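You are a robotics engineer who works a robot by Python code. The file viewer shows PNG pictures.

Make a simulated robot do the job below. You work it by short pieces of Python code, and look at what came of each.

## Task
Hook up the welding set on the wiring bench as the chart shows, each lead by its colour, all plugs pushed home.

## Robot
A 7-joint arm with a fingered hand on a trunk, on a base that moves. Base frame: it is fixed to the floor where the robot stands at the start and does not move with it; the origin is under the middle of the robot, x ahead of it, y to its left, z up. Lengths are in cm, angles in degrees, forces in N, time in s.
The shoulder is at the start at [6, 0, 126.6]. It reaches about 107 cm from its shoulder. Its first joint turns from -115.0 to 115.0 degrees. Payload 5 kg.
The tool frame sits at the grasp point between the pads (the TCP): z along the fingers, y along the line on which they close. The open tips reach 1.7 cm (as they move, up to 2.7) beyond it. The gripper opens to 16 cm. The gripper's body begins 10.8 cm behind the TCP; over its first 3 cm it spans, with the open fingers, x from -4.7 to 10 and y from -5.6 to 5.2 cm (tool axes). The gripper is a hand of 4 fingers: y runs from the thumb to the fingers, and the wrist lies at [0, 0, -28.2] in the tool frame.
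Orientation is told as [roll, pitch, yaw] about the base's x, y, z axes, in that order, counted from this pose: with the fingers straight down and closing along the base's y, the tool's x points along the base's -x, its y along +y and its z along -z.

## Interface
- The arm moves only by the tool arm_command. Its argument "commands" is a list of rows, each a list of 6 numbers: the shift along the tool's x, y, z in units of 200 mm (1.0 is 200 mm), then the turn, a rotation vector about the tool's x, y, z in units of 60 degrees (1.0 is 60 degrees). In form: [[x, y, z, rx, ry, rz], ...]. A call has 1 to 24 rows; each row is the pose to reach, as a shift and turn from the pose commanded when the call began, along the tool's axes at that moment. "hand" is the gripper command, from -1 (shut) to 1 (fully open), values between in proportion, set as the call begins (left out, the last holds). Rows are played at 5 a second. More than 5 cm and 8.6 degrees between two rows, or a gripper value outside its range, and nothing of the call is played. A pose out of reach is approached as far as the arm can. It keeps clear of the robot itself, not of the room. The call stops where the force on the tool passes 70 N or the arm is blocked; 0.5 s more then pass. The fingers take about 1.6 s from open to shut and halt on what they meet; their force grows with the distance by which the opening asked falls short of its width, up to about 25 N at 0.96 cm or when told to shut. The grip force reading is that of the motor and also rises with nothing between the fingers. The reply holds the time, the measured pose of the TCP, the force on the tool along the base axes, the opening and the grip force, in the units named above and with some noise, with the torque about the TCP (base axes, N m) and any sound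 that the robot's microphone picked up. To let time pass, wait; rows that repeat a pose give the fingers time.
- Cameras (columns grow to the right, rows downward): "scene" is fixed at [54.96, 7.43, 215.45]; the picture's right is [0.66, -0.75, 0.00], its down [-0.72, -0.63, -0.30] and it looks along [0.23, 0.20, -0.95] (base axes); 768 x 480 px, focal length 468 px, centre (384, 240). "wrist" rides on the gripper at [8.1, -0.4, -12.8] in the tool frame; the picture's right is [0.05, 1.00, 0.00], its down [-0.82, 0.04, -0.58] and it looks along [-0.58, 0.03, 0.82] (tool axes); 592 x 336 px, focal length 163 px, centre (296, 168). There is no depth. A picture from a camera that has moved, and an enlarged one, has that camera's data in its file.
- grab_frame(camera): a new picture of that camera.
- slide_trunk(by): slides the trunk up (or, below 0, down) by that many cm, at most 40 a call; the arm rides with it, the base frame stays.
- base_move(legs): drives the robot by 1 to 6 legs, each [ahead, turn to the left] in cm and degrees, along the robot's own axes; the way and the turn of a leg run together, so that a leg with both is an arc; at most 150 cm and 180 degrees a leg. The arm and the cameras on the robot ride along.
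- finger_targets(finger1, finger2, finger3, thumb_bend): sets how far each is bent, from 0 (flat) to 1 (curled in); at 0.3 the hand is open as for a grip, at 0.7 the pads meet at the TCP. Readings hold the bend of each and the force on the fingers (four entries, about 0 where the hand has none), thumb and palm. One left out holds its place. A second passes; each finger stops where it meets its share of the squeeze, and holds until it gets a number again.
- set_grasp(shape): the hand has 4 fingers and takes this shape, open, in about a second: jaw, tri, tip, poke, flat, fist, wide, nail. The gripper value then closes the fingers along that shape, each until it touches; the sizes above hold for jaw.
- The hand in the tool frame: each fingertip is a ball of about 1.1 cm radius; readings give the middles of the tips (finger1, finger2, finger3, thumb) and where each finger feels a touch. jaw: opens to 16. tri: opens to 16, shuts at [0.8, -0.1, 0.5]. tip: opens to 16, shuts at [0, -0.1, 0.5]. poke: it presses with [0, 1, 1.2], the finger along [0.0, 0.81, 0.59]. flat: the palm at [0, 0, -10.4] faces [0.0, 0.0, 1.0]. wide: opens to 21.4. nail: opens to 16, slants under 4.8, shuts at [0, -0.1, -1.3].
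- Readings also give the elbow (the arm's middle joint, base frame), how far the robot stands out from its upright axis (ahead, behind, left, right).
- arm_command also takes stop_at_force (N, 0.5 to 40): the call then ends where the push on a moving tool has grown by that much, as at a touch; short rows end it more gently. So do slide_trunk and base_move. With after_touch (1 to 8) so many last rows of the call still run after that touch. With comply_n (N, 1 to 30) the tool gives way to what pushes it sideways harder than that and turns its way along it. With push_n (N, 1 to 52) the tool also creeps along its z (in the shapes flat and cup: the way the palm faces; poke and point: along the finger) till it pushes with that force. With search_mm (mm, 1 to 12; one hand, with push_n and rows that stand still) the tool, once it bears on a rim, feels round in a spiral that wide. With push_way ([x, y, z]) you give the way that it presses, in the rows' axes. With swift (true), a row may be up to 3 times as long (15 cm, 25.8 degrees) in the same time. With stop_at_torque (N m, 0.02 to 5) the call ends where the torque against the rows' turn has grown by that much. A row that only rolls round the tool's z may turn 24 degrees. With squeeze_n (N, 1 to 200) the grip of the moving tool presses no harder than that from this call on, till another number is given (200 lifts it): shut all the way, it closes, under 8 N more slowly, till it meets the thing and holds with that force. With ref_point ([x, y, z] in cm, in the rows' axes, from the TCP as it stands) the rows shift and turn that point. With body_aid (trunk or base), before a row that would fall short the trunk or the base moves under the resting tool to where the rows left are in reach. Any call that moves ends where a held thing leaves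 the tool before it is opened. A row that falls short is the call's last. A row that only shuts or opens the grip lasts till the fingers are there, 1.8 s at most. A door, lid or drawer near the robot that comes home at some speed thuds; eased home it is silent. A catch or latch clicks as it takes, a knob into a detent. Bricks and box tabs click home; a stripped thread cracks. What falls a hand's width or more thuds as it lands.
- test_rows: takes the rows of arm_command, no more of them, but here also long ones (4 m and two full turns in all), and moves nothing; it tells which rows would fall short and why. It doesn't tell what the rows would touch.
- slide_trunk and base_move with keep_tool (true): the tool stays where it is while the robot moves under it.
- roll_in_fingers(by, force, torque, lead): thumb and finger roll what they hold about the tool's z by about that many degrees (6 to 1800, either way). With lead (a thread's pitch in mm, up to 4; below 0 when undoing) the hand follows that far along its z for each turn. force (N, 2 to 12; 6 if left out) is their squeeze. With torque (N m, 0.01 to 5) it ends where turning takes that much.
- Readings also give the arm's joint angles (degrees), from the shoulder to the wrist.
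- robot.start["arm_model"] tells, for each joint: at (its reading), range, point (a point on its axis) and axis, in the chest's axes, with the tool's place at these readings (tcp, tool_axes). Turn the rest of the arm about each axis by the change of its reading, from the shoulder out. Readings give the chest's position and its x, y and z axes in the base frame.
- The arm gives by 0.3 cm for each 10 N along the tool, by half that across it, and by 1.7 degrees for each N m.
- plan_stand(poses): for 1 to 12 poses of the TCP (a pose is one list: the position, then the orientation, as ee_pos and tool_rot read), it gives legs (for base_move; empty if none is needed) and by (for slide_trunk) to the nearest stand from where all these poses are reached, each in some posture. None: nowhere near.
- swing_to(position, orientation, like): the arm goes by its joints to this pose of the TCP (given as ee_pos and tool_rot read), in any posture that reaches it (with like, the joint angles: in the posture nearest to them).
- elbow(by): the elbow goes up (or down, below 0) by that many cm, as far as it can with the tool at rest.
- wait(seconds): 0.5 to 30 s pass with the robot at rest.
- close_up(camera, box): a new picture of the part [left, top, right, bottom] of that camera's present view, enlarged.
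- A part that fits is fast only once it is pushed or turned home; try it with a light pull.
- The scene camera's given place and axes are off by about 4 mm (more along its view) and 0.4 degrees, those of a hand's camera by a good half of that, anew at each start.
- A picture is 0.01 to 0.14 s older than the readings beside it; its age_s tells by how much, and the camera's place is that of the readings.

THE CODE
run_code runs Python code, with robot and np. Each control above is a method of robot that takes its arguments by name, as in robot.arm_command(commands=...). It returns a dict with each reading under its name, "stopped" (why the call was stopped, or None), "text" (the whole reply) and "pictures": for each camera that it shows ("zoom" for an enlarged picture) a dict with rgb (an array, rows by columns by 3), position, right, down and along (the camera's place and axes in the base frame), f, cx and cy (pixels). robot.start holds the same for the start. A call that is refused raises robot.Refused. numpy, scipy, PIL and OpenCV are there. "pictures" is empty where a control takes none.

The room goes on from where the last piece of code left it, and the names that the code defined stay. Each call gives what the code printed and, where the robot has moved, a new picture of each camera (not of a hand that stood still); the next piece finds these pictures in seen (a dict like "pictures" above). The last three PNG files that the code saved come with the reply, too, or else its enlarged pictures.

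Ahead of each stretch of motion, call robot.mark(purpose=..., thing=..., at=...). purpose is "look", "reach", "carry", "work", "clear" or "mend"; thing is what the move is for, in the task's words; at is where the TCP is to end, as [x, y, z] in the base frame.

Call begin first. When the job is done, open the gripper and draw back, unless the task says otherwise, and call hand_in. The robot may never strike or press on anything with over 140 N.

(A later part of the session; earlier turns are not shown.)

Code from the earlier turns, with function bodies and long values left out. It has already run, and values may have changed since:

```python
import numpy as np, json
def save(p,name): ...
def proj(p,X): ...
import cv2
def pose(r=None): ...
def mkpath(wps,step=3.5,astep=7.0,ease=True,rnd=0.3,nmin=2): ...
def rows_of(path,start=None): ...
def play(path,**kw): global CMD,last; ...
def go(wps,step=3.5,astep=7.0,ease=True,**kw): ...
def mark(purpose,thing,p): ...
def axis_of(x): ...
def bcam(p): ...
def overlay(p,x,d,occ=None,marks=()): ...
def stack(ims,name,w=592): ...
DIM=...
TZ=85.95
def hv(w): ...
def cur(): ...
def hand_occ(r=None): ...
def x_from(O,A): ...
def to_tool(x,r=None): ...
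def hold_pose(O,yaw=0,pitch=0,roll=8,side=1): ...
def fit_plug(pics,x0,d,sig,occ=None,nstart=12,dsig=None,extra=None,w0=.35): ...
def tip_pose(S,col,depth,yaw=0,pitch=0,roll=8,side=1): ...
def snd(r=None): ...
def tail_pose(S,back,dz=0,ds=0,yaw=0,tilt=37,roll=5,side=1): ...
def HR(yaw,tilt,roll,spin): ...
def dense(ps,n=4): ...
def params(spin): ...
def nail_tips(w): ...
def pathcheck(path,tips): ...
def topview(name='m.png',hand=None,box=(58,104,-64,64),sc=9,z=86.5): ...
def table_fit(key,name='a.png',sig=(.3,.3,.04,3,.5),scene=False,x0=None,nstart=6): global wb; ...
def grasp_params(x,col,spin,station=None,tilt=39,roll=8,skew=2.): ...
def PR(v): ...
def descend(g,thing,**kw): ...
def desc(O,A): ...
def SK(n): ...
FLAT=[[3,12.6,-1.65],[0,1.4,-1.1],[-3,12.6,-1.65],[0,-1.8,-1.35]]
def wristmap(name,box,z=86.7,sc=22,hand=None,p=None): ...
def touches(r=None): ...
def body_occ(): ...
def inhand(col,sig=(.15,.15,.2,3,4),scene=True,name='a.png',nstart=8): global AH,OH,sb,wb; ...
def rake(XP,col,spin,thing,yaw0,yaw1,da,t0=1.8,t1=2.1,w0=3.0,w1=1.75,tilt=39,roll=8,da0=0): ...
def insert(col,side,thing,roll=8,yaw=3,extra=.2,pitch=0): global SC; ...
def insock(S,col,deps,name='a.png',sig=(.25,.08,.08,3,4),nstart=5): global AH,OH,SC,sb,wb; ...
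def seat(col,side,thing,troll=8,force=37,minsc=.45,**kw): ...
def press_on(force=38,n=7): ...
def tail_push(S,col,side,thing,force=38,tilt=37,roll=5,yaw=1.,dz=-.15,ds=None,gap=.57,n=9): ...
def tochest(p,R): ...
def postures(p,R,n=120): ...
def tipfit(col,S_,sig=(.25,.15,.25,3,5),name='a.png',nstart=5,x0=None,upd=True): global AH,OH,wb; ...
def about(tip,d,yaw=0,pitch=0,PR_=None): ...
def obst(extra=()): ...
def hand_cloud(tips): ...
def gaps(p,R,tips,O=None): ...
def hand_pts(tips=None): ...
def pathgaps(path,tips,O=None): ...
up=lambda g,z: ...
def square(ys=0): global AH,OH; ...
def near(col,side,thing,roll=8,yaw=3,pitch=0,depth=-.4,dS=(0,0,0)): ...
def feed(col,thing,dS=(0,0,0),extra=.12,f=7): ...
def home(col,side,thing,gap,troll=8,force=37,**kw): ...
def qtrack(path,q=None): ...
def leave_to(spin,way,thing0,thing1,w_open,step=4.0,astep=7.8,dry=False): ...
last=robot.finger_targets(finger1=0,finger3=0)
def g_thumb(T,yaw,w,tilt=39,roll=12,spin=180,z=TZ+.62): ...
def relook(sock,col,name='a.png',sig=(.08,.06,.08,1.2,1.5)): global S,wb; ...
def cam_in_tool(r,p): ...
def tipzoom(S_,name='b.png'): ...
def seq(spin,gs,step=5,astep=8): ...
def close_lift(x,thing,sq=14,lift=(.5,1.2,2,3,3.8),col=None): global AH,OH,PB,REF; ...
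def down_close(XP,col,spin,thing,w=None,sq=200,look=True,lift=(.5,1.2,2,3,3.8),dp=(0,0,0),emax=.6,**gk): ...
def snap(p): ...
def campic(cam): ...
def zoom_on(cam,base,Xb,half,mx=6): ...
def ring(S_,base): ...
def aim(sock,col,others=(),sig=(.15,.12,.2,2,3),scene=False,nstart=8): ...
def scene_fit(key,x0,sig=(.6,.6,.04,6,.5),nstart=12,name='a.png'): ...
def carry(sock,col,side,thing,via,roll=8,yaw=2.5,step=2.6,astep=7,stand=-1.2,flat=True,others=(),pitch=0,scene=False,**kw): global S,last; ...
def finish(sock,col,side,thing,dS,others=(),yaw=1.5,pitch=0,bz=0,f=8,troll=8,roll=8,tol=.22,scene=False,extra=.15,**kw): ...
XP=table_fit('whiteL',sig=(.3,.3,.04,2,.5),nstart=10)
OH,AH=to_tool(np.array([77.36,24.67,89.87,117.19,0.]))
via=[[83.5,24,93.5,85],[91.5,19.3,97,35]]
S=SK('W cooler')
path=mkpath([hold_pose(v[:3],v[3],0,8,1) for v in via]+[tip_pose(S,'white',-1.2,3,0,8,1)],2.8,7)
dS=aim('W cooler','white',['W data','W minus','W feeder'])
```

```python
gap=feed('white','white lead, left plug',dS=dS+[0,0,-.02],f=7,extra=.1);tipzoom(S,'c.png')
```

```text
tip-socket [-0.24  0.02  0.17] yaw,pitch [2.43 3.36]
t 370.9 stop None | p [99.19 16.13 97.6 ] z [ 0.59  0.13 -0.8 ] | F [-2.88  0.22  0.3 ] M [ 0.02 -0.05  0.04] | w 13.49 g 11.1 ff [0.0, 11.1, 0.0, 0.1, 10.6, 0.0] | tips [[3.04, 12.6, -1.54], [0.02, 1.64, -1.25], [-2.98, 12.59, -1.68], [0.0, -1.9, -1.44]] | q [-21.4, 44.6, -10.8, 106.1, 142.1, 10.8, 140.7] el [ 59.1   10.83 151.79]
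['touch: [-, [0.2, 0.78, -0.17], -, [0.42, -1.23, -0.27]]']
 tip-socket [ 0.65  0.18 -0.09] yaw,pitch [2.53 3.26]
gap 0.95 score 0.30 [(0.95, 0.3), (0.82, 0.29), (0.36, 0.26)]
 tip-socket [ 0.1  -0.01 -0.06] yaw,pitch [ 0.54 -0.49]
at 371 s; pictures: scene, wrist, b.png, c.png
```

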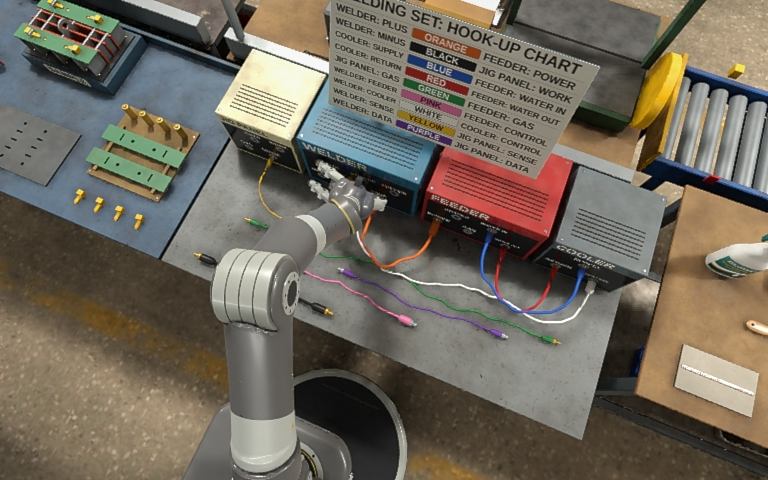

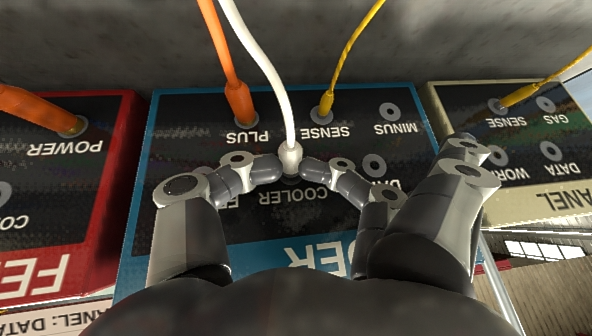

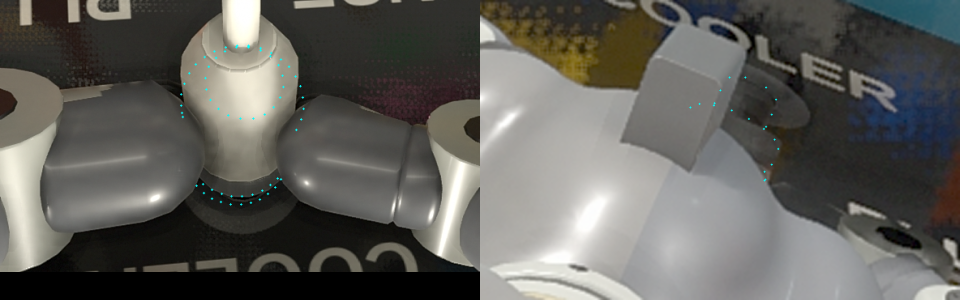

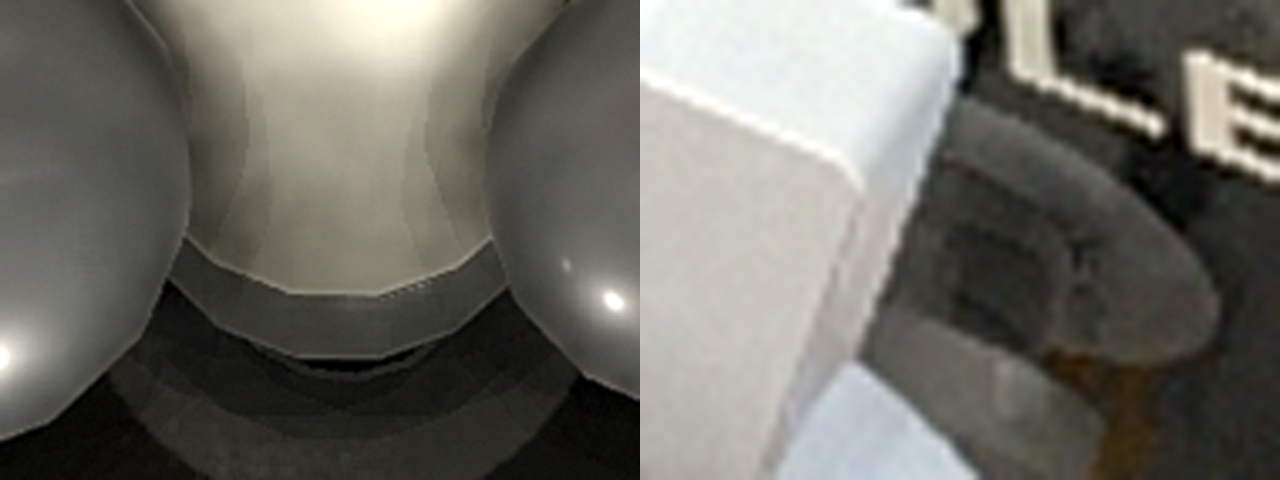

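```python
wb=campic('wrist');d=DIM['white'];ho=hand_occ();pw=zoom_on('wrist',wb,S+[-2.5,0,-.3],3.0)
D=[]
for nm in('W data','W minus','W feeder','W cooler'):
    X,inl=ring(SK(nm),wb);print(nm,X-SK(nm),inl)
    if inl>.75:D.append(X-SK(nm))
dS=np.mean(D,0);St=S+dS;res=[]
for pit in (5,10,15):
  for dep in (-.1,.25):
    x0=np.r_[St+[dep,0,0]-1.05*axis_of([0,0,0,3,pit]),3,pit]
    x,dd,sc=fit_plug([pw],x0,d,(.2,.15,.3,4,6),ho,nstart=5,w0=.2);res.append((sc,x));print(round(sc,2),x,'tip',x[:3]+1.05*axis_of(x)-St)
sc,x=max(res,key=lambda t:t[0]);OH,AH=to_tool(x);desc(OH,AH)
im=overlay(pw,x,d,ho)
for th in np.linspace(0,6.28,40):
    for rr in(.67,1.425):u,v=proj(bcam(pw),St+[-.08*(rr<1),rr*np.cos(th),rr*np.sin(th)]).astype(int);cv2.circle(im,(int(u),int(v)),1,(255,0,0),-1)
stack([(255*(np.asarray(pw['rgb'])/255)**.6).astype(np.uint8),im],'a.png',500)
```

```text
W data [ 0.06  0.15 -0.01] 1.0
W minus [-0.01  0.13  0.01] 1.0
W feeder [-0.24  0.22  0.12] 0.4222222222222222
W cooler [-1.38  0.07  0.29] 0.45555555555555555
0.51 [100.68  16.02  97.79   2.09  10.11] tip [ 0.07 -0.02  0.05]
0.51 [100.74  16.02  97.78   2.    10.26] tip [ 0.12 -0.02  0.04]
0.51 [100.71  16.03  97.79   2.15  10.37] tip [ 0.09 -0.01  0.05]
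0.51 [100.75  16.03  97.78   2.13  10.68] tip [ 0.13 -0.01  0.05]
0.51 [100.71  16.03  97.79   2.09  10.31] tip [ 0.09 -0.02  0.05]
0.51 [100.74  16.03  97.78   2.11  10.55] tip [ 0.12 -0.01  0.05]
 in hand: O [-1.34 -0.14  0.73] tilt 26.1 yslope 1.4 axis at x=0: [ 0.   -0.17  0.07] station -1.50
at 371 s; pictures: a.png
```

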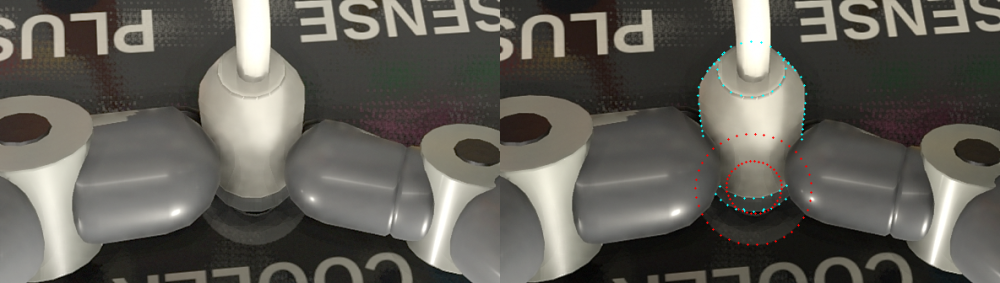

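```python
tip=x[:3]+1.05*axis_of(x);mark('mend','white lead, left plug',pose()[0]+[.5,0,.3])
r=play([about(tip,[-.12,0,0],.3,-1),about(tip,[-.15,0,-.03],.8,-4),about(tip,[-.15,0,-.06],1.2,-7),about(tip,[-.15,0,-.06],1.2,-7)]);print(snd())
def afit(sock,col,others,pits=(0,4,8),deps=(-.1,.3),yaw=3,name='a.png'):
    global wb,OH,AH
    wb=campic('wrist');d=DIM[col];ho=hand_occ();S_=SK(sock);pw=zoom_on('wrist',wb,S_+[-2.5,0,-.3],3.0);D=[]
    for nm in others:
        X,inl=ring(SK(nm),wb)
        if inl>.75:D.append(X-SK(nm))
    dS=np.mean(D,0) if D else np.zeros(3);St=S_+dS;res=[]
    for pit in pits:
      for dep in deps:
        x0=np.r_[St+[dep,0,0]-d[0]*axis_of([0,0,0,yaw,pit]),yaw,pit]
        x,dd,sc=fit_plug([pw],x0,d,(.25,.15,.3,4,6),ho,nstart=4,w0=.2);res.append((sc,x))
    res.sort(key=lambda t:-t[0])
    for sc,x in res[:3]:print(round(sc,2),x,'tip',x[:3]+d[0]*axis_of(x)-St)
    sc,x=res[0];OH,AH=to_tool(x);desc(OH,AH);print(' dS',dS,len(D));im=overlay(pw,x,d,ho)
    for th in np.linspace(0,6.28,40):
        for rr in(d[1]+.07,1.425):u,v=proj(bcam(pw),St+[-.08*(rr<1),rr*np.cos(th),rr*np.sin(th)]).astype(int);cv2.circle(im,(int(u),int(v)),1,(255,0,0),-1)
    stack([(255*(np.asarray(pw['rgb'])/255)**.6).astype(np.uint8),im],name);return x,dS
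x,dS=afit('W cooler','white',['W data','W minus']);tipzoom(S,'b.png');print(gaps(*pose(),last['fingertips']))
```

```text
t 372.0 stop None | p [99.14 15.98 97.88] z [ 0.48  0.14 -0.86] | F [-0.89  0.5  -1.5 ] M [ 0.04 -0.    0.06] | w 13.49 g 9.1 ff [0.0, 9.6, 0.1, 0.0, 9.5, 0.0] | tips [[3.04, 12.6, -1.54], [0.02, 1.64, -1.25], [-2.98, 12.59, -1.68], [0.0, -1.9, -1.44]] | q [-2.5, 44.7, 11.8, 101.0, 138.2, -7.2, 142.6] el [ 61.04   2.75 151.61]
['touch: [-, [0.09, 0.78, -0.23], -, [0.42, -1.21, -0.14]]']
0.48 [100.63  15.88  97.9    3.07   4.45] tip [-0.03 -0.03  0.07]
0.48 [100.64  15.88  97.89   3.06   4.54] tip [-0.02 -0.03  0.06]
0.48 [100.66  15.88  97.89   3.02   4.62] tip [-0.01 -0.03  0.06]
 in hand: O [-1.32 -0.15  0.69] tilt 24.9 yslope 1.5 axis at x=0: [ 0.   -0.19  0.08] station -1.45
 dS [ 0.09  0.02 -0.02] 2
plugs 5.77 thh2 | panel 0.13 f3 | table 11.57 thn+
at 372 s; pictures: scene, wrist, a.png, b.png
```

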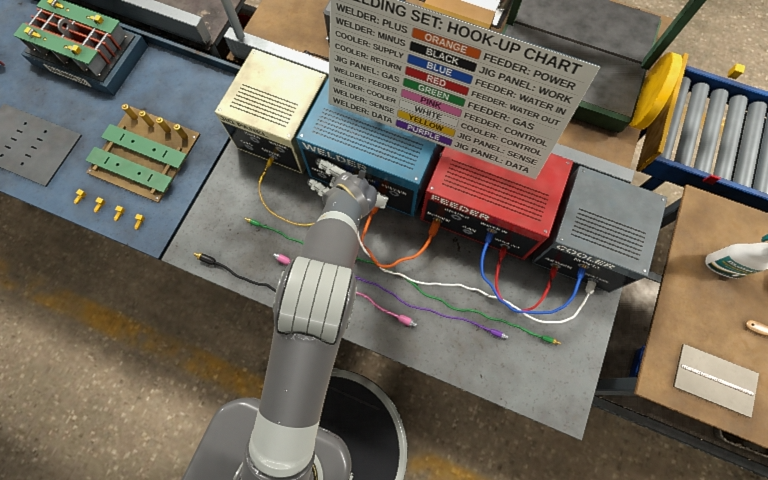

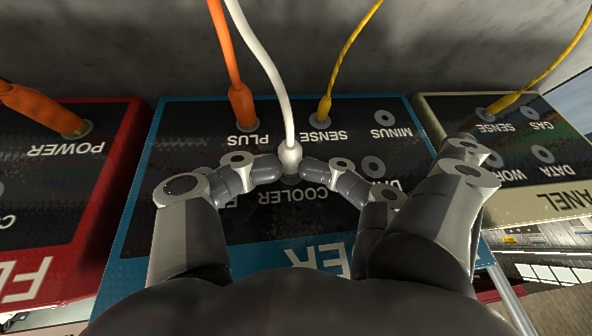

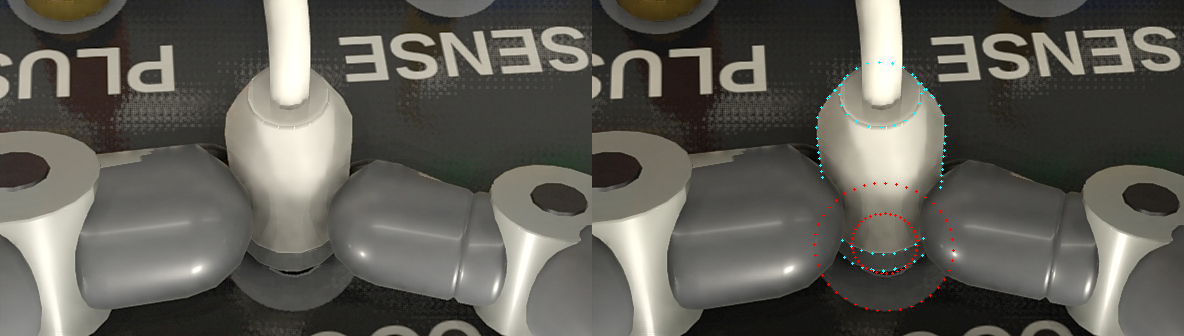

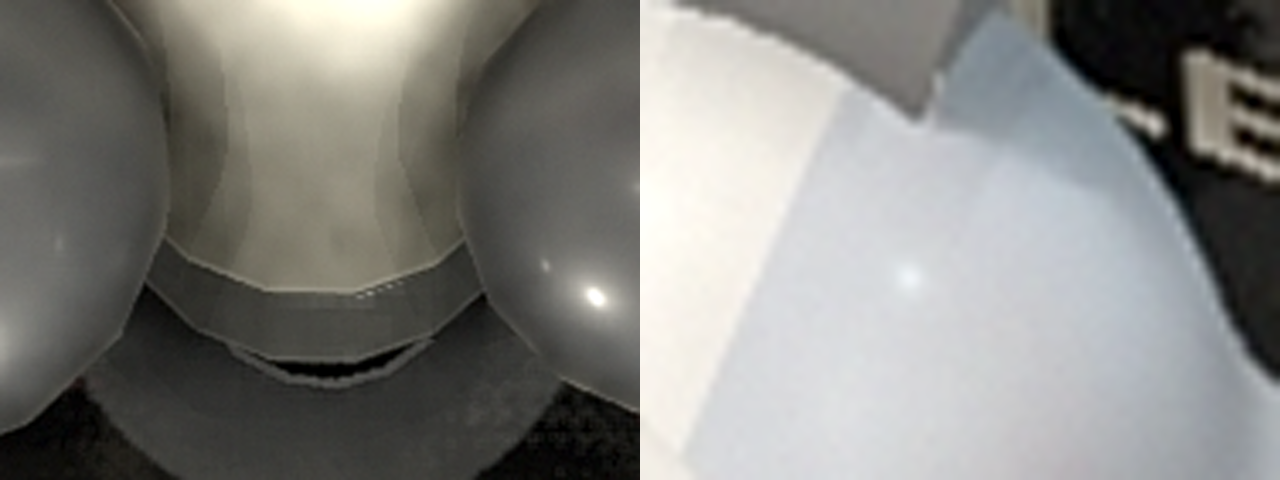

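```python
tip=x[:3]+1.05*axis_of(x);mark('work','white lead, left plug',pose()[0]+[.6,0,0])
r=play([about(tip,[d_,.03,-.1],yw,pt) for d_,yw,pt in((-.03,.4,-.5),(.1,.8,-1),(.25,1.2,-1),(.4,1.5,-1),(.55,1.8,-1),(.62,1.8,-1))],stop_at_force=4.5);print(snd())
x,dS=afit('W cooler','white',['W data','W minus'],deps=(.1,.5),pits=(2,6,10));print(gaps(*pose(),last['fingertips']))
```

```text
t 373.7 stop stopped in row 6: the force on the tool changed by as much as was asked; the commanded pose now lies on the row's line, as far along as the tool got | p [99.46 15.89 97.87] z [ 0.46  0.16 -0.87] | F [-2.95  2.56 -0.8 ] M [-0.03 -0.04  0.07] | w 13.49 g 10.4 ff [0.1, 11.3, 0.1, 0.0, 9.4, 0.0] | tips [[3.04, 12.6, -1.54], [0.02, 1.64, -1.25], [-2.98, 12.59, -1.68], [0.02, -2.03, -1.37]] | q [2.1, 46.0, 17.1, 99.6, 138.5, -10.5, 139.6] el [ 61.44   0.37 151.28]
['touch: [-, [0.11, 0.8, -0.11], -, [0.47, -1.19, -0.25]]', "stopped in row 6: the force on the tool changed by as much as was asked; the commanded pose now lies on the row's line, as far along as the tool got"]
0.47 [100.78  15.83  97.87   4.57   5.98] tip [ 0.12 -0.05  0.03]
0.47 [100.78  15.82  97.87   4.46   5.92] tip [ 0.12 -0.05  0.03]
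0.47 [100.82  15.83  97.86   4.53   6.19] tip [ 0.16 -0.04  0.02]
 in hand: O [-1.17 -0.15  0.6 ] tilt 22.4 yslope 1.5 axis at x=0: [ 0.   -0.18  0.12] station -1.27
 dS [0.08 0.01 0.02] 2
plugs 5.67 thh2 | panel 0.14 f3 | table 11.48 thn+
at 374 s; pictures: scene, wrist, a.png
```

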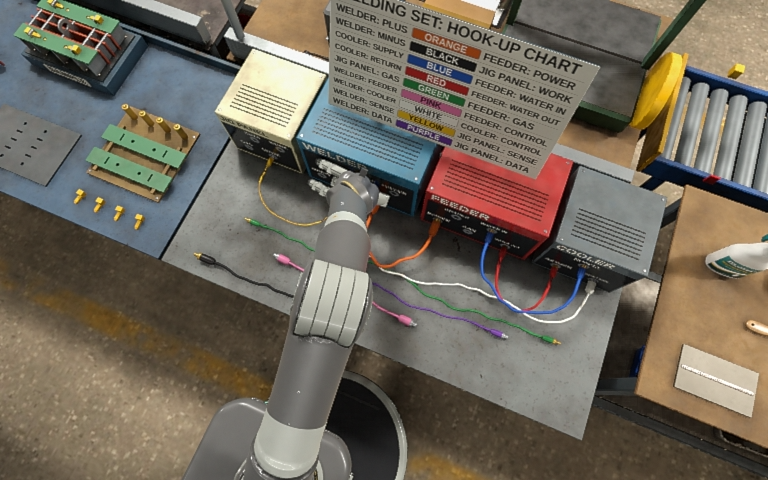

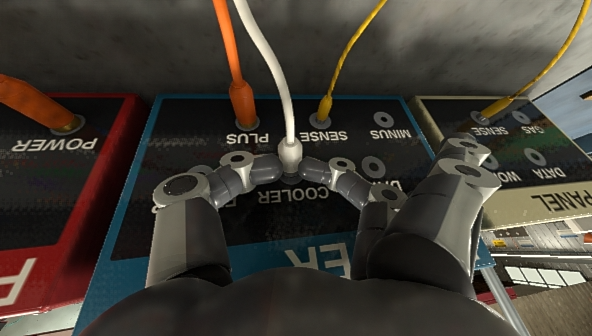

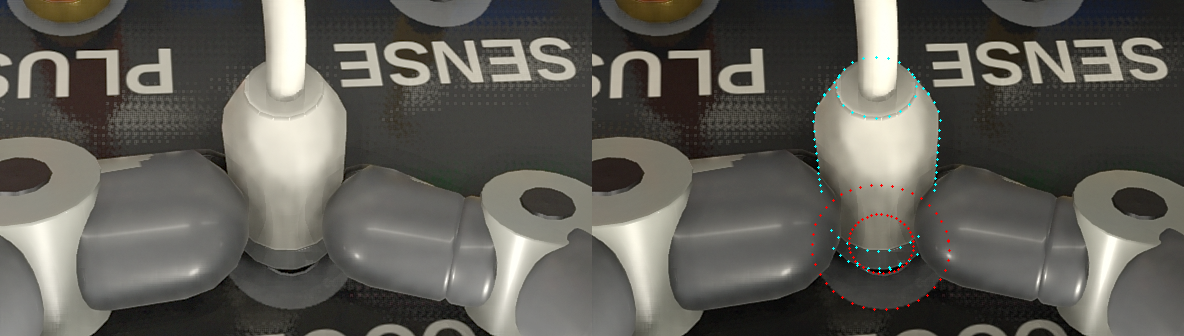

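```python
P_,R_=cur();w=(P_+[.05,.13,.02],R_);r=play([w,w,w]);print(snd())
x,dS=afit('W cooler','white',['W data','W minus'],deps=(.1,.4),pits=(3,8));tipzoom(S,'b.png')
```

```text
t 374.3 stop None | p [99.46 15.91 97.84] z [ 0.47  0.15 -0.87] | F [-3.35  0.37  1.5 ] M [ 0.01 -0.    0.03] | w 13.49 g 10.9 ff [0.1, 11.3, 0.1, 0.0, 10.3, 0.0] | tips [[3.04, 12.6, -1.54], [0.02, 1.64, -1.25], [-2.98, 12.59, -1.68], [0.02, -2.03, -1.37]] | q [1.9, 46.0, 16.9, 99.5, 138.5, -10.4, 139.8] el [ 61.49   0.66 151.31]
['mean force: [-4.4, -0.8, 0.81]', 'touch: [-, [0.09, 0.8, -0.24], -, [0.49, -1.21, -0.16]]']
0.47 [100.81  15.84  97.86   4.18   6.88] tip [ 0.07 -0.05  0.08]
0.47 [100.79  15.83  97.86   4.18   6.61] tip [ 0.06 -0.05  0.08]
0.47 [100.82  15.84  97.86   4.15   6.9 ] tip [ 0.08 -0.05  0.08]
 in hand: O [-1.2  -0.15  0.6 ] tilt 21.6 yslope 1.5 axis at x=0: [ 0.   -0.18  0.12] station -1.29
 dS [ 0.15  0.02 -0.02] 2
at 374 s; pictures: scene, wrist, a.png, b.png
```

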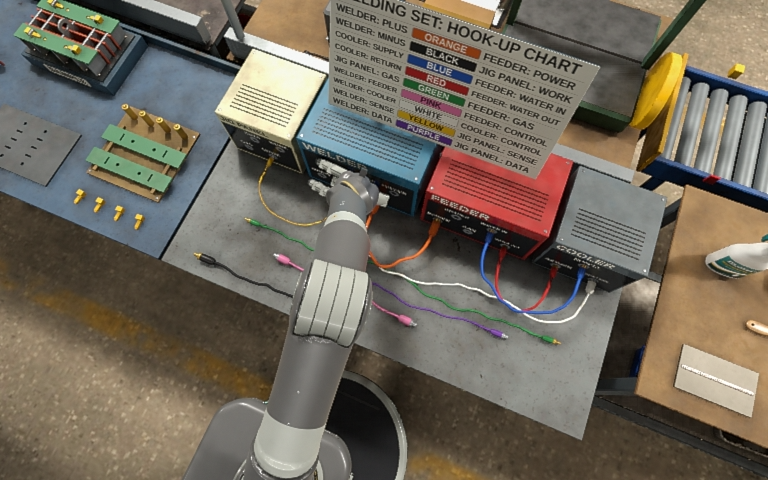

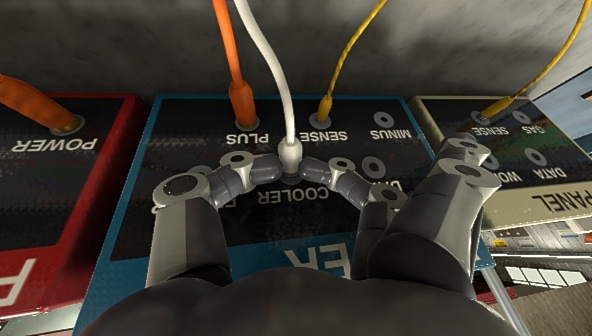

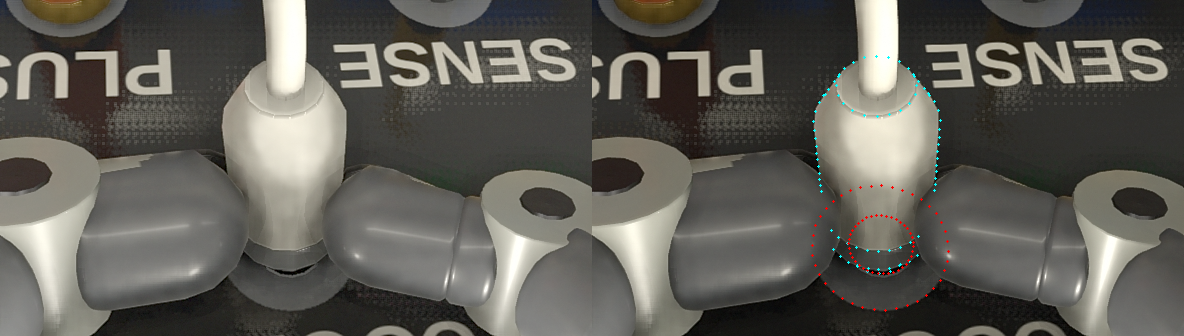

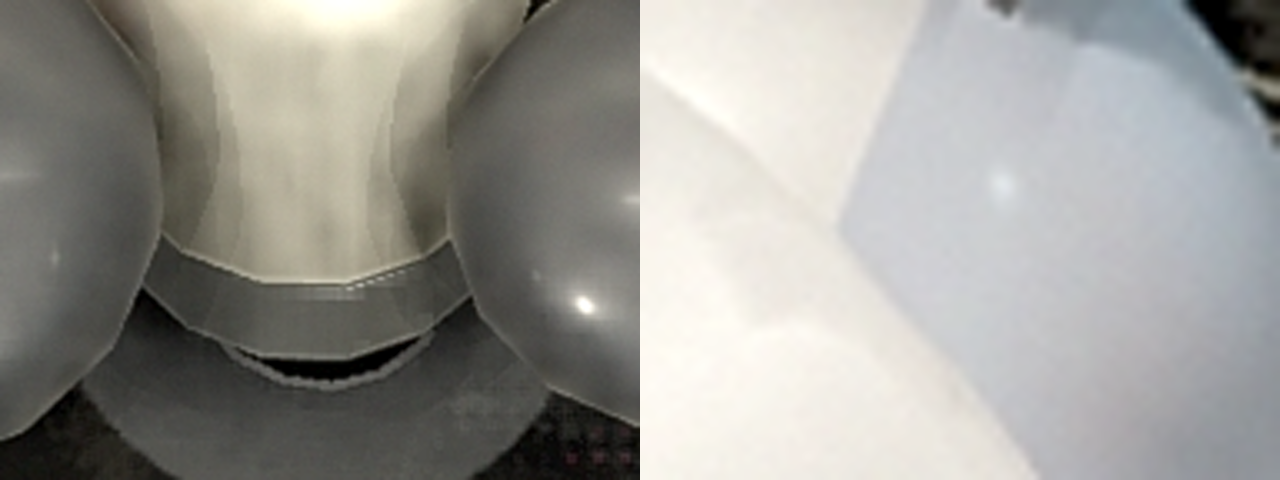

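```python
P_,R_=cur();r=play([(P_+[0,.03,.1],R_),(P_+[.02,.05,.2],R_),(P_+[.04,.06,.28],R_),(P_+[.04,.06,.28],R_),(P_+[.04,.06,.28],R_)]);print(snd())
x,dS=afit('W cooler','white',['W data','W minus'],deps=(.1,.4),pits=(0,5));tipzoom(S,'b.png')
```

```text
t 375.5 stop None | p [99.47 15.92 97.95] z [ 0.46  0.16 -0.87] | F [-2.27 -1.14 -2.7 ] M [-0.02  0.02  0.  ] | w 13.5 g 10.5 ff [0.1, 9.1, 0.4, 0.0, 10.8, 0.1] | tips [[3.04, 12.6, -1.54], [0.02, 1.64, -1.25], [-2.98, 12.59, -1.68], [0.03, -2.08, -1.32]] | q [2.2, 45.9, 17.4, 99.3, 138.8, -11.2, 139.6] el [ 61.53   0.84 151.47]
['mean force: [-3.1, -2.04, -2.08]', 'touch: [-, [0.36, 0.8, -0.26], [-3.92, 12.52, -1.17], [0.32, -1.27, -0.16]]']
0.44 [100.74  15.84  97.84   4.41   3.58] tip [ 0.18 -0.02  0.05]
0.44 [100.75  15.84  97.84   4.43   3.53] tip [ 0.18 -0.02  0.05]
0.44 [100.77  15.84  97.83   4.37   3.75] tip [ 0.21 -0.02  0.05]
 in hand: O [-1.08 -0.18  0.67] tilt 24.6 yslope 0.9 axis at x=0: [ 0.   -0.2   0.17] station -1.19
 dS [-0.02 -0.   -0.07] 2
at 376 s; pictures: scene, wrist, a.png, b.png
```

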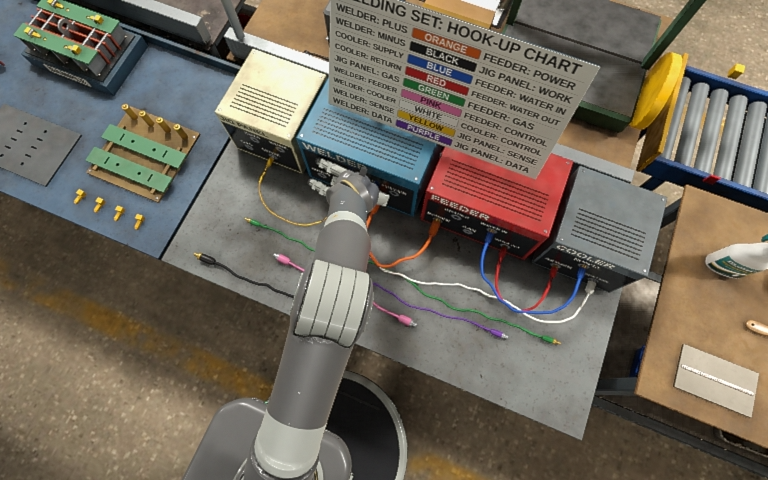

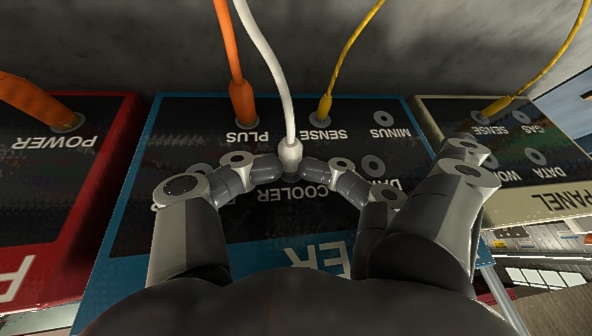

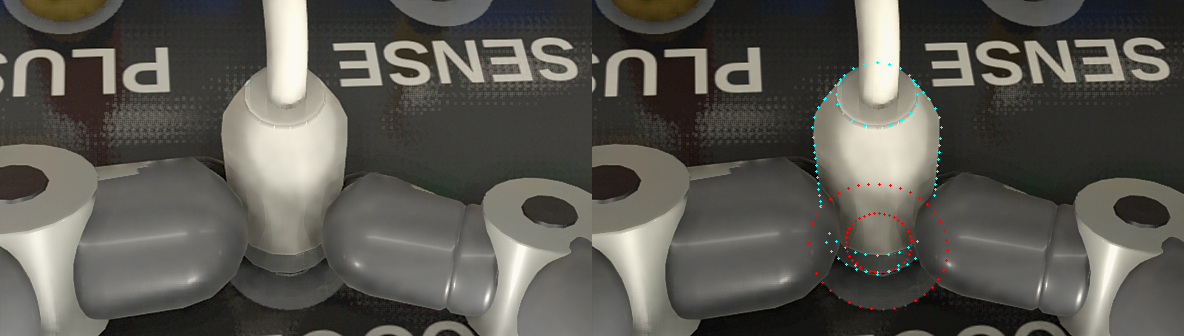

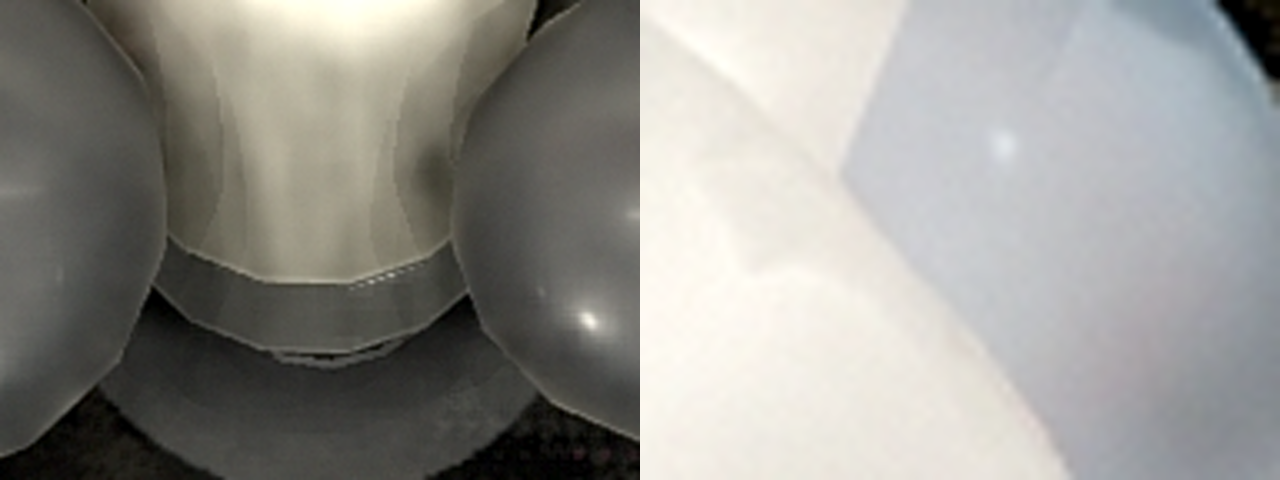

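```python
P_,R_=cur();O_=np.array([84.3,23.3,TZ+.05+1.05]);w=hold_pose(O_,95,3,8,1);mark('mend','white lead, left plug',w[0])
wps=[(P_+[-2.5,0,0],R_),hold_pose([92,18.5,96,],35,4,8,1),hold_pose([85.5,22.5,91.5],85,4,8,1),(w[0]+[0,0,1.2],w[1])]
path=[(P_+[-.15,0,-.08],R_),(P_+[-.5,0,-.08],R_)]+mkpath(wps,2.2,6.5)[1:];pathgaps(path[3:],FLAT);qtrack(path);print(gaps(*w,FLAT))
r=play(path);print(snd())
if not r['stopped']:
    r=go([(w[0]+[0,0,-.5],w[1])],step=.35,ease=False,stop_at_force=3);print(snd(),pose()[0]-w[0])
    x=inhand('white',scene=False,sig=(.3,.3,.2,4,5))
```

```text
rows 15 | plugs (1.02, 'thh2-thh1', 14) | panel (5.21, 'thh2', 0) | table (1.99, 'f2n+', 14)
 q7 55..140 end [ 35.  86.  67.  92. 140. -62.  55.] min|q6| 7
plugs 0.13 thh1 | panel 7.65 w2 | table 0.79 f2n+
t 379.6 stop None | p [84.31 22.25 88.4 ] z [-0.15  0.45 -0.88] | F [-0.16 -0.16  0.  ] M [-0.04  0.   -0.03] | w 13.5 g 8.7 ff [0.1, 9.3, 0.0, 0.1, 9.3, 0.1] | tips [[3.04, 12.6, -1.54], [0.02, 1.64, -1.25], [-2.98, 12.59, -1.68], [0.03, -2.08, -1.32]] | q [34.4, 85.4, 66.6, 91.9, 139.3, -61.1, 54.9] el [ 64.54 -18.2  128.65]
['touch: [-, [0.42, 0.82, -0.19], -, [0.39, -1.23, -0.09]]']
t 381.1 stop stopped in row 5: the force on the tool changed by as much as was asked; the commanded pose now lies on the row's line, as far along as the tool got | p [84.33 22.03 87.21] z [-0.16  0.45 -0.88] | F [-0.1   0.35  1.2 ] M [ 0.01  0.02 -0.02] | w 13.49 g 9.2 ff [0.1, 9.7, 0.1, 0.1, 9.5, 0.0] | tips [[3.04, 12.6, -1.54], [0.02, 1.64, -1.25], [-2.98, 12.59, -1.68], [-0.02, -2.04, -1.4]] | q [34.1, 86.5, 66.0, 91.1, 138.9, -60.9, 53.7] el [ 65.41 -18.14 127.86]
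['touch: [-, [0.44, 0.81, -0.19], -, [0.45, -1.25, -0.21]]', "stopped in row 5: the force on the tool changed by as much as was asked; the commanded pose now lies on the row's line, as far along as the tool got"] [0.1  0.01 0.04]
plug [84.4  23.42 86.93 94.11  0.22] score 0.39 n 1
 in hand: O [-1.11 -0.22  0.86] tilt 27.1 yslope -0.4 axis at x=0: [ 0.   -0.21  0.29] station -1.25
at 381 s; pictures: scene, wrist, a.png
```

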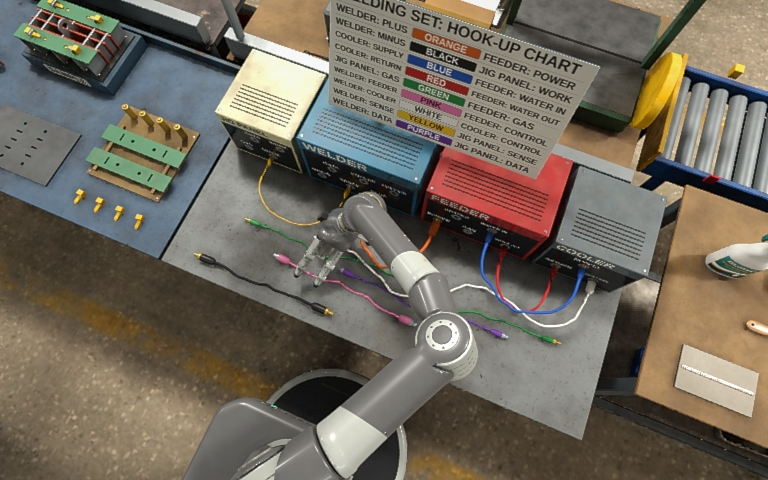

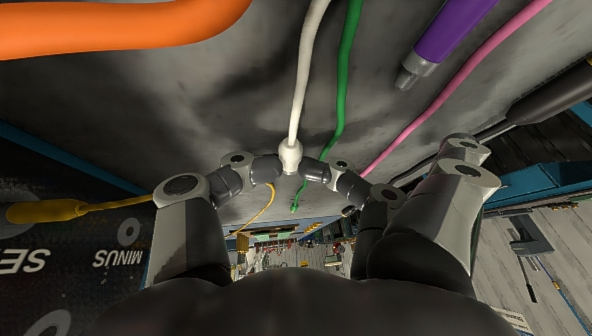

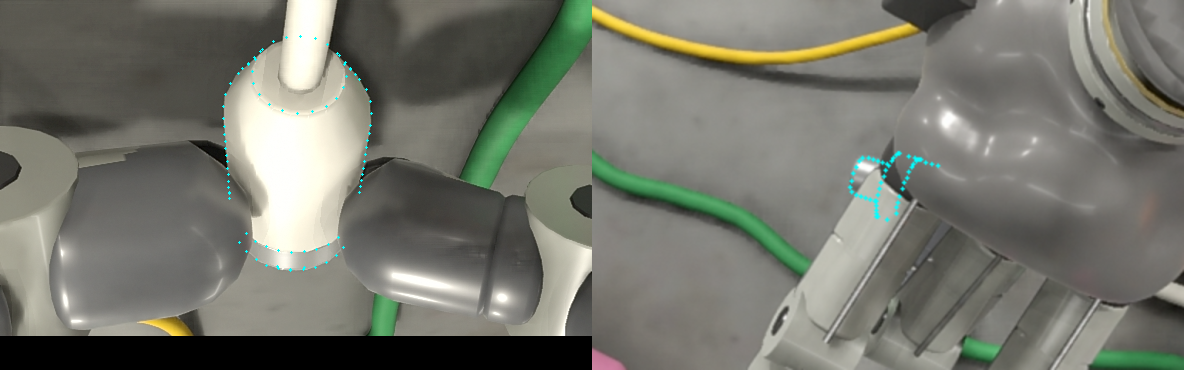

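```python
XP=x.copy();XP[2]=TZ+1.1;XP[4]=0
P_,R_=cur();r=play([(P_,R_)]*2,hand=hv(2.35))
XP=table_fit('whiteL',sig=(.3,.3,.04,4,.5),nstart=8,x0=XP,name='b.png')
g=grasp_params(XP,'white',0,station=2.25,tilt=39.5,roll=8,skew=1);p,R=PR(g);print(gaps(p,R,nail_tips(2.35)))
r=go([(p+[0,0,.45],R)],step=.5,astep=3.5,ease=False)
r=go([(p+[0,0,-.5],R)],step=.3,ease=False,stop_at_force=3.5);print(snd());e=pose()[0]-p;print(' above plan by',e)
XP=table_fit('whiteL',sig=(.2,.2,.04,3,.5),nstart=8,x0=XP,name='b.png')
if e[2]<.3:
    r=close_lift(XP,'white lead, left plug',200,lift=(.5,1.2,2,3),col='white');print(snd());inhand('white',sig=(.25,.25,.2,3,3),scene=False)
```

```text
t 382.4 stop None | p [84.32 22.05 87.29] z [-0.16  0.45 -0.88] | F [ 0.06 -0.44 -0.4 ] M [-0.01  0.01  0.02] | w 2.25 g 0.1 ff [0.1, 0.0, 0.0, 0.0, 0.1, 0.1] | tips [[3.05, 12.52, -1.55], [-0.02, 2.1, -1.08], [-3.02, 12.39, -1.43], [0.0, -2.48, -1.35]] | q [34.2, 86.5, 65.9, 91.3, 138.8, -60.8, 53.7] el [ 65.14 -18.12 127.69]
whiteL [84.59 23.46 87.1  94.46 -0.08] moved [ 0.18  0.04  0.05  0.35 -0.08] score 0.18
plugs 0.16 palm1 | panel 7.08 w2 | table -0.03 thn+
t 383.6 stop None | p [84.53 21.19 87.  ] z [-0.18  0.62 -0.76] | F [ 0.54 -0.6   0.  ] M [ 0.04 -0.01 -0.04] | w 2.25 g 0.2 ff [0.0, 0.0, 0.0, 0.0, 0.0, 0.1] | tips [[3.05, 12.52, -1.55], [-0.02, 2.1, -1.08], [-3.02, 12.39, -1.43], [0.0, -2.48, -1.35]] | q [40.9, 95.0, 70.0, 88.6, 144.1, -62.5, 42.5] el [ 62.59 -21.46 122.53]
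t 384.8 stop stopped in row 4: the force on the tool changed by as much as was asked; the commanded pose now lies on the row's line, as far along as the tool got | p [84.64 21.34 86.66] z [-0.17  0.62 -0.76] | F [-0.28 -0.54  1.7 ] M [-0.03  0.01 -0.03] | w 2.29 g 0.0 ff [0.0, 0.0, 0.0, 0.0, 1.7, 0.0] | tips [[3.05, 12.52, -1.55], [-0.02, 2.1, -1.08], [-3.02, 12.39, -1.43], [0.01, -2.38, -1.41]] | q [41.0, 95.3, 69.8, 88.6, 143.5, -61.6, 42.2] el [ 62.57 -21.77 122.12]
['touch: [-, -, -, [0.73, -2.62, -0.14]]', "stopped in row 4: the force on the tool changed by as much as was asked; the commanded pose now lies on the row's line, as far along as the tool got"]
 above plan by [0.04 0.09 0.13]
whiteL [84.49 23.64 87.11 96.25 -0.08] moved [-0.1   0.18  0.02  1.79  0.  ] score 0.24
t 386.3 stop None | p [84.61 21.28 86.56] z [-0.17  0.62 -0.76] | F [ 0.03  0.41 -0.4 ] M [0.01 0.02 0.  ] | w 0.24 g 11.0 ff [0.0, 0.1, 0.0, 0.0, 4.8, 0.1] | tips [[2.97, 11.91, -0.98], [-0.06, 0.6, -1.24], [-3.02, 11.93, -1.08], [0.02, -1.7, -1.57]] | q [41.0, 95.3, 69.7, 88.8, 143.5, -61.5, 42.3] el [ 62.57 -21.77 122.12]
['mean force: [0.02, 0.0, 0.39]', 'touch: [-, -, -, [-0.74, -0.84, -0.31]]']
 on bench [84.4  23.71 87.15 97.21 -2.61] score 0.35 z-true 0.10
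t 387.7 stop None | p [84.62 21.37 89.69] z [-0.17  0.62 -0.76] | F [ 0.03  0.09 -0.3 ] M [ 0.03  0.01 -0.01] | w 0.02 g 10.9 ff [0.1, 0.0, 0.0, 0.0, 3.8, 0.0] | tips [[3.0, 9.42, 0.37], [0.02, 0.67, -1.19], [-3.05, 9.36, 0.5], [-0.02, -1.63, -1.41]] | q [41.5, 92.5, 70.9, 90.6, 145.4, -62.4, 44.0] el [ 62.41 -22.16 124.11]
['touch: [-, -, -, [-0.71, -0.76, -0.23]]']
plug [84.48 23.82 89.96 95.12  1.49] score 0.39 n 1
 in hand: O [-2.07 -0.06  1.34] tilt 38.0 yslope -0.2 axis at x=0: [ 0.   -0.05 -0.28] station -2.63
at 388 s; pictures: scene, wrist, b.png, a.png
```

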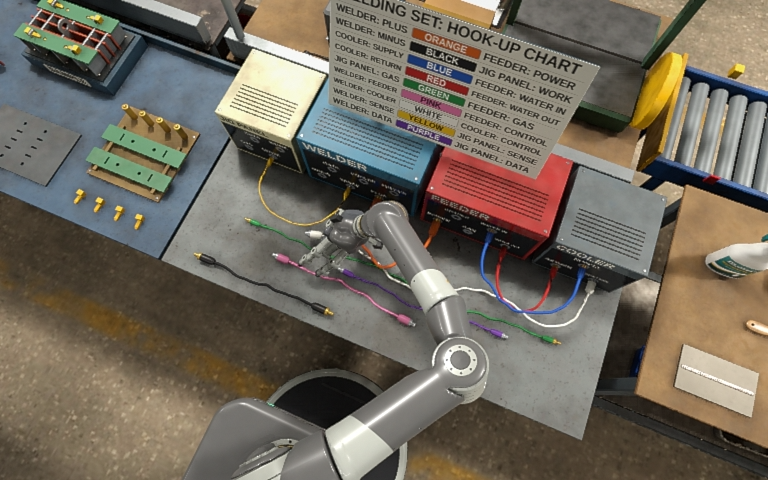

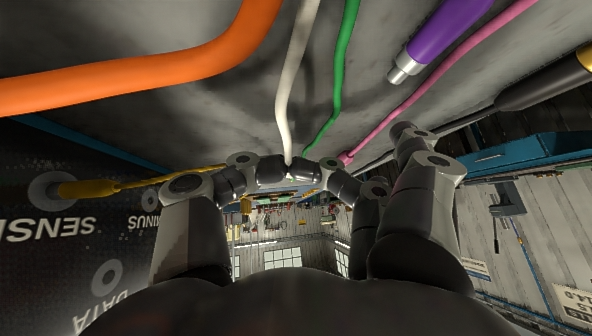

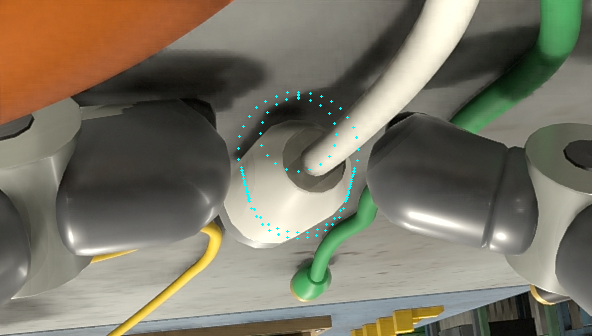

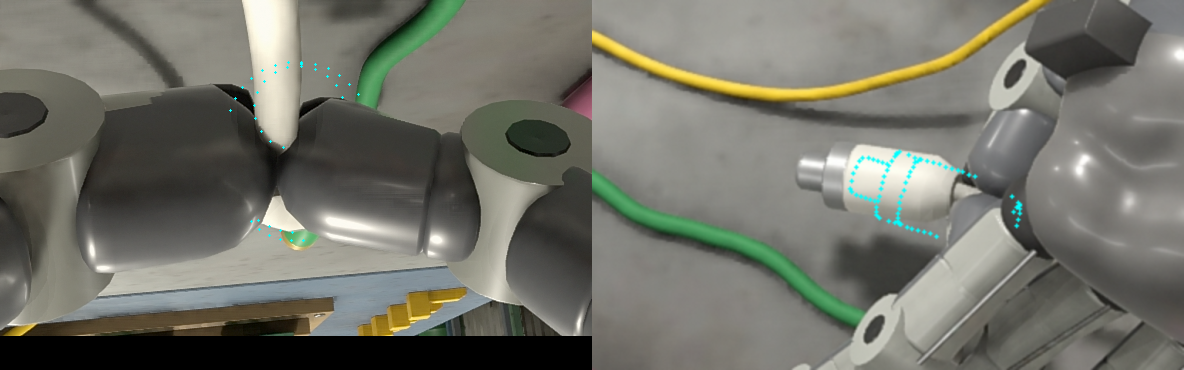

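```python
P_,R_=cur();mark('mend','white lead, left plug',P_+[0,1.5,-3])
r=play([(P_+[0,0,z],R_) for z in(-.6,-1.4,-2.1)],hand=hv(.3));print(snd())
r=play([(P_+[0,0,-2.4],R_)]*3,hand=hv(2.7));print(snd())
sb=campic('scene');save(zoom_on('scene',sb,np.array([84,25,87]),5),'c.png')
XP=scene_fit('whiteL',[84.2,26,100],sig=(.8,1,.04,8,.5),nstart=16,name='b.png')
XP=table_fit('whiteL',sig=(.3,.3,.04,3,.5),nstart=8,x0=XP);print(params(0))
```

```text
t 388.8 stop None | p [84.58 21.44 87.9 ] z [-0.18  0.62 -0.76] | F [3.73 0.45 9.3 ] M [-0.2   0.85  0.  ] | w 0.02 g 24.1 ff [0.0, 0.1, 0.1, 0.0, 3.9, 0.1] | tips [[3.03, 9.55, 0.26], [0.02, 0.67, -1.19], [-3.05, 9.36, 0.5], [-0.02, -1.63, -1.41]] | q [40.4, 94.0, 70.1, 88.3, 146.0, -63.1, 43.3] el [ 62.73 -21.41 122.99]
['touch: [-, -, -, [-0.71, -0.74, -0.22]]']
t 389.9 stop None | p [84.64 21.27 87.21] z [-0.17  0.62 -0.76] | F [ 0.1  -0.35 -0.6 ] M [ 0.03 -0.02  0.03] | w 2.71 g 0.1 ff [0.0, 0.1, 0.1, 0.0, 0.1, 0.0] | tips [[3.01, 12.48, -1.46], [0.08, 2.51, -1.25], [-2.95, 12.41, -1.38], [-0.02, -2.75, -1.29]] | q [40.9, 94.6, 69.7, 88.7, 144.5, -61.9, 42.2] el [ 62.5  -21.51 122.3 ]
['mean force: [0.43, 0.32, 0.16]']
whiteL [84.52 26.34 87.05 89.49  0.1 ] score 0.47
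whiteL [84.43 26.39 87.04 90.55  0.16] moved [-0.09  0.05 -0.02  1.06  0.06] score 0.41
[84.8  21.23 87.25 95.38 39.59  8.28  0.  ]
at 390 s; pictures: scene, wrist, c.png, b.png, a.png
```

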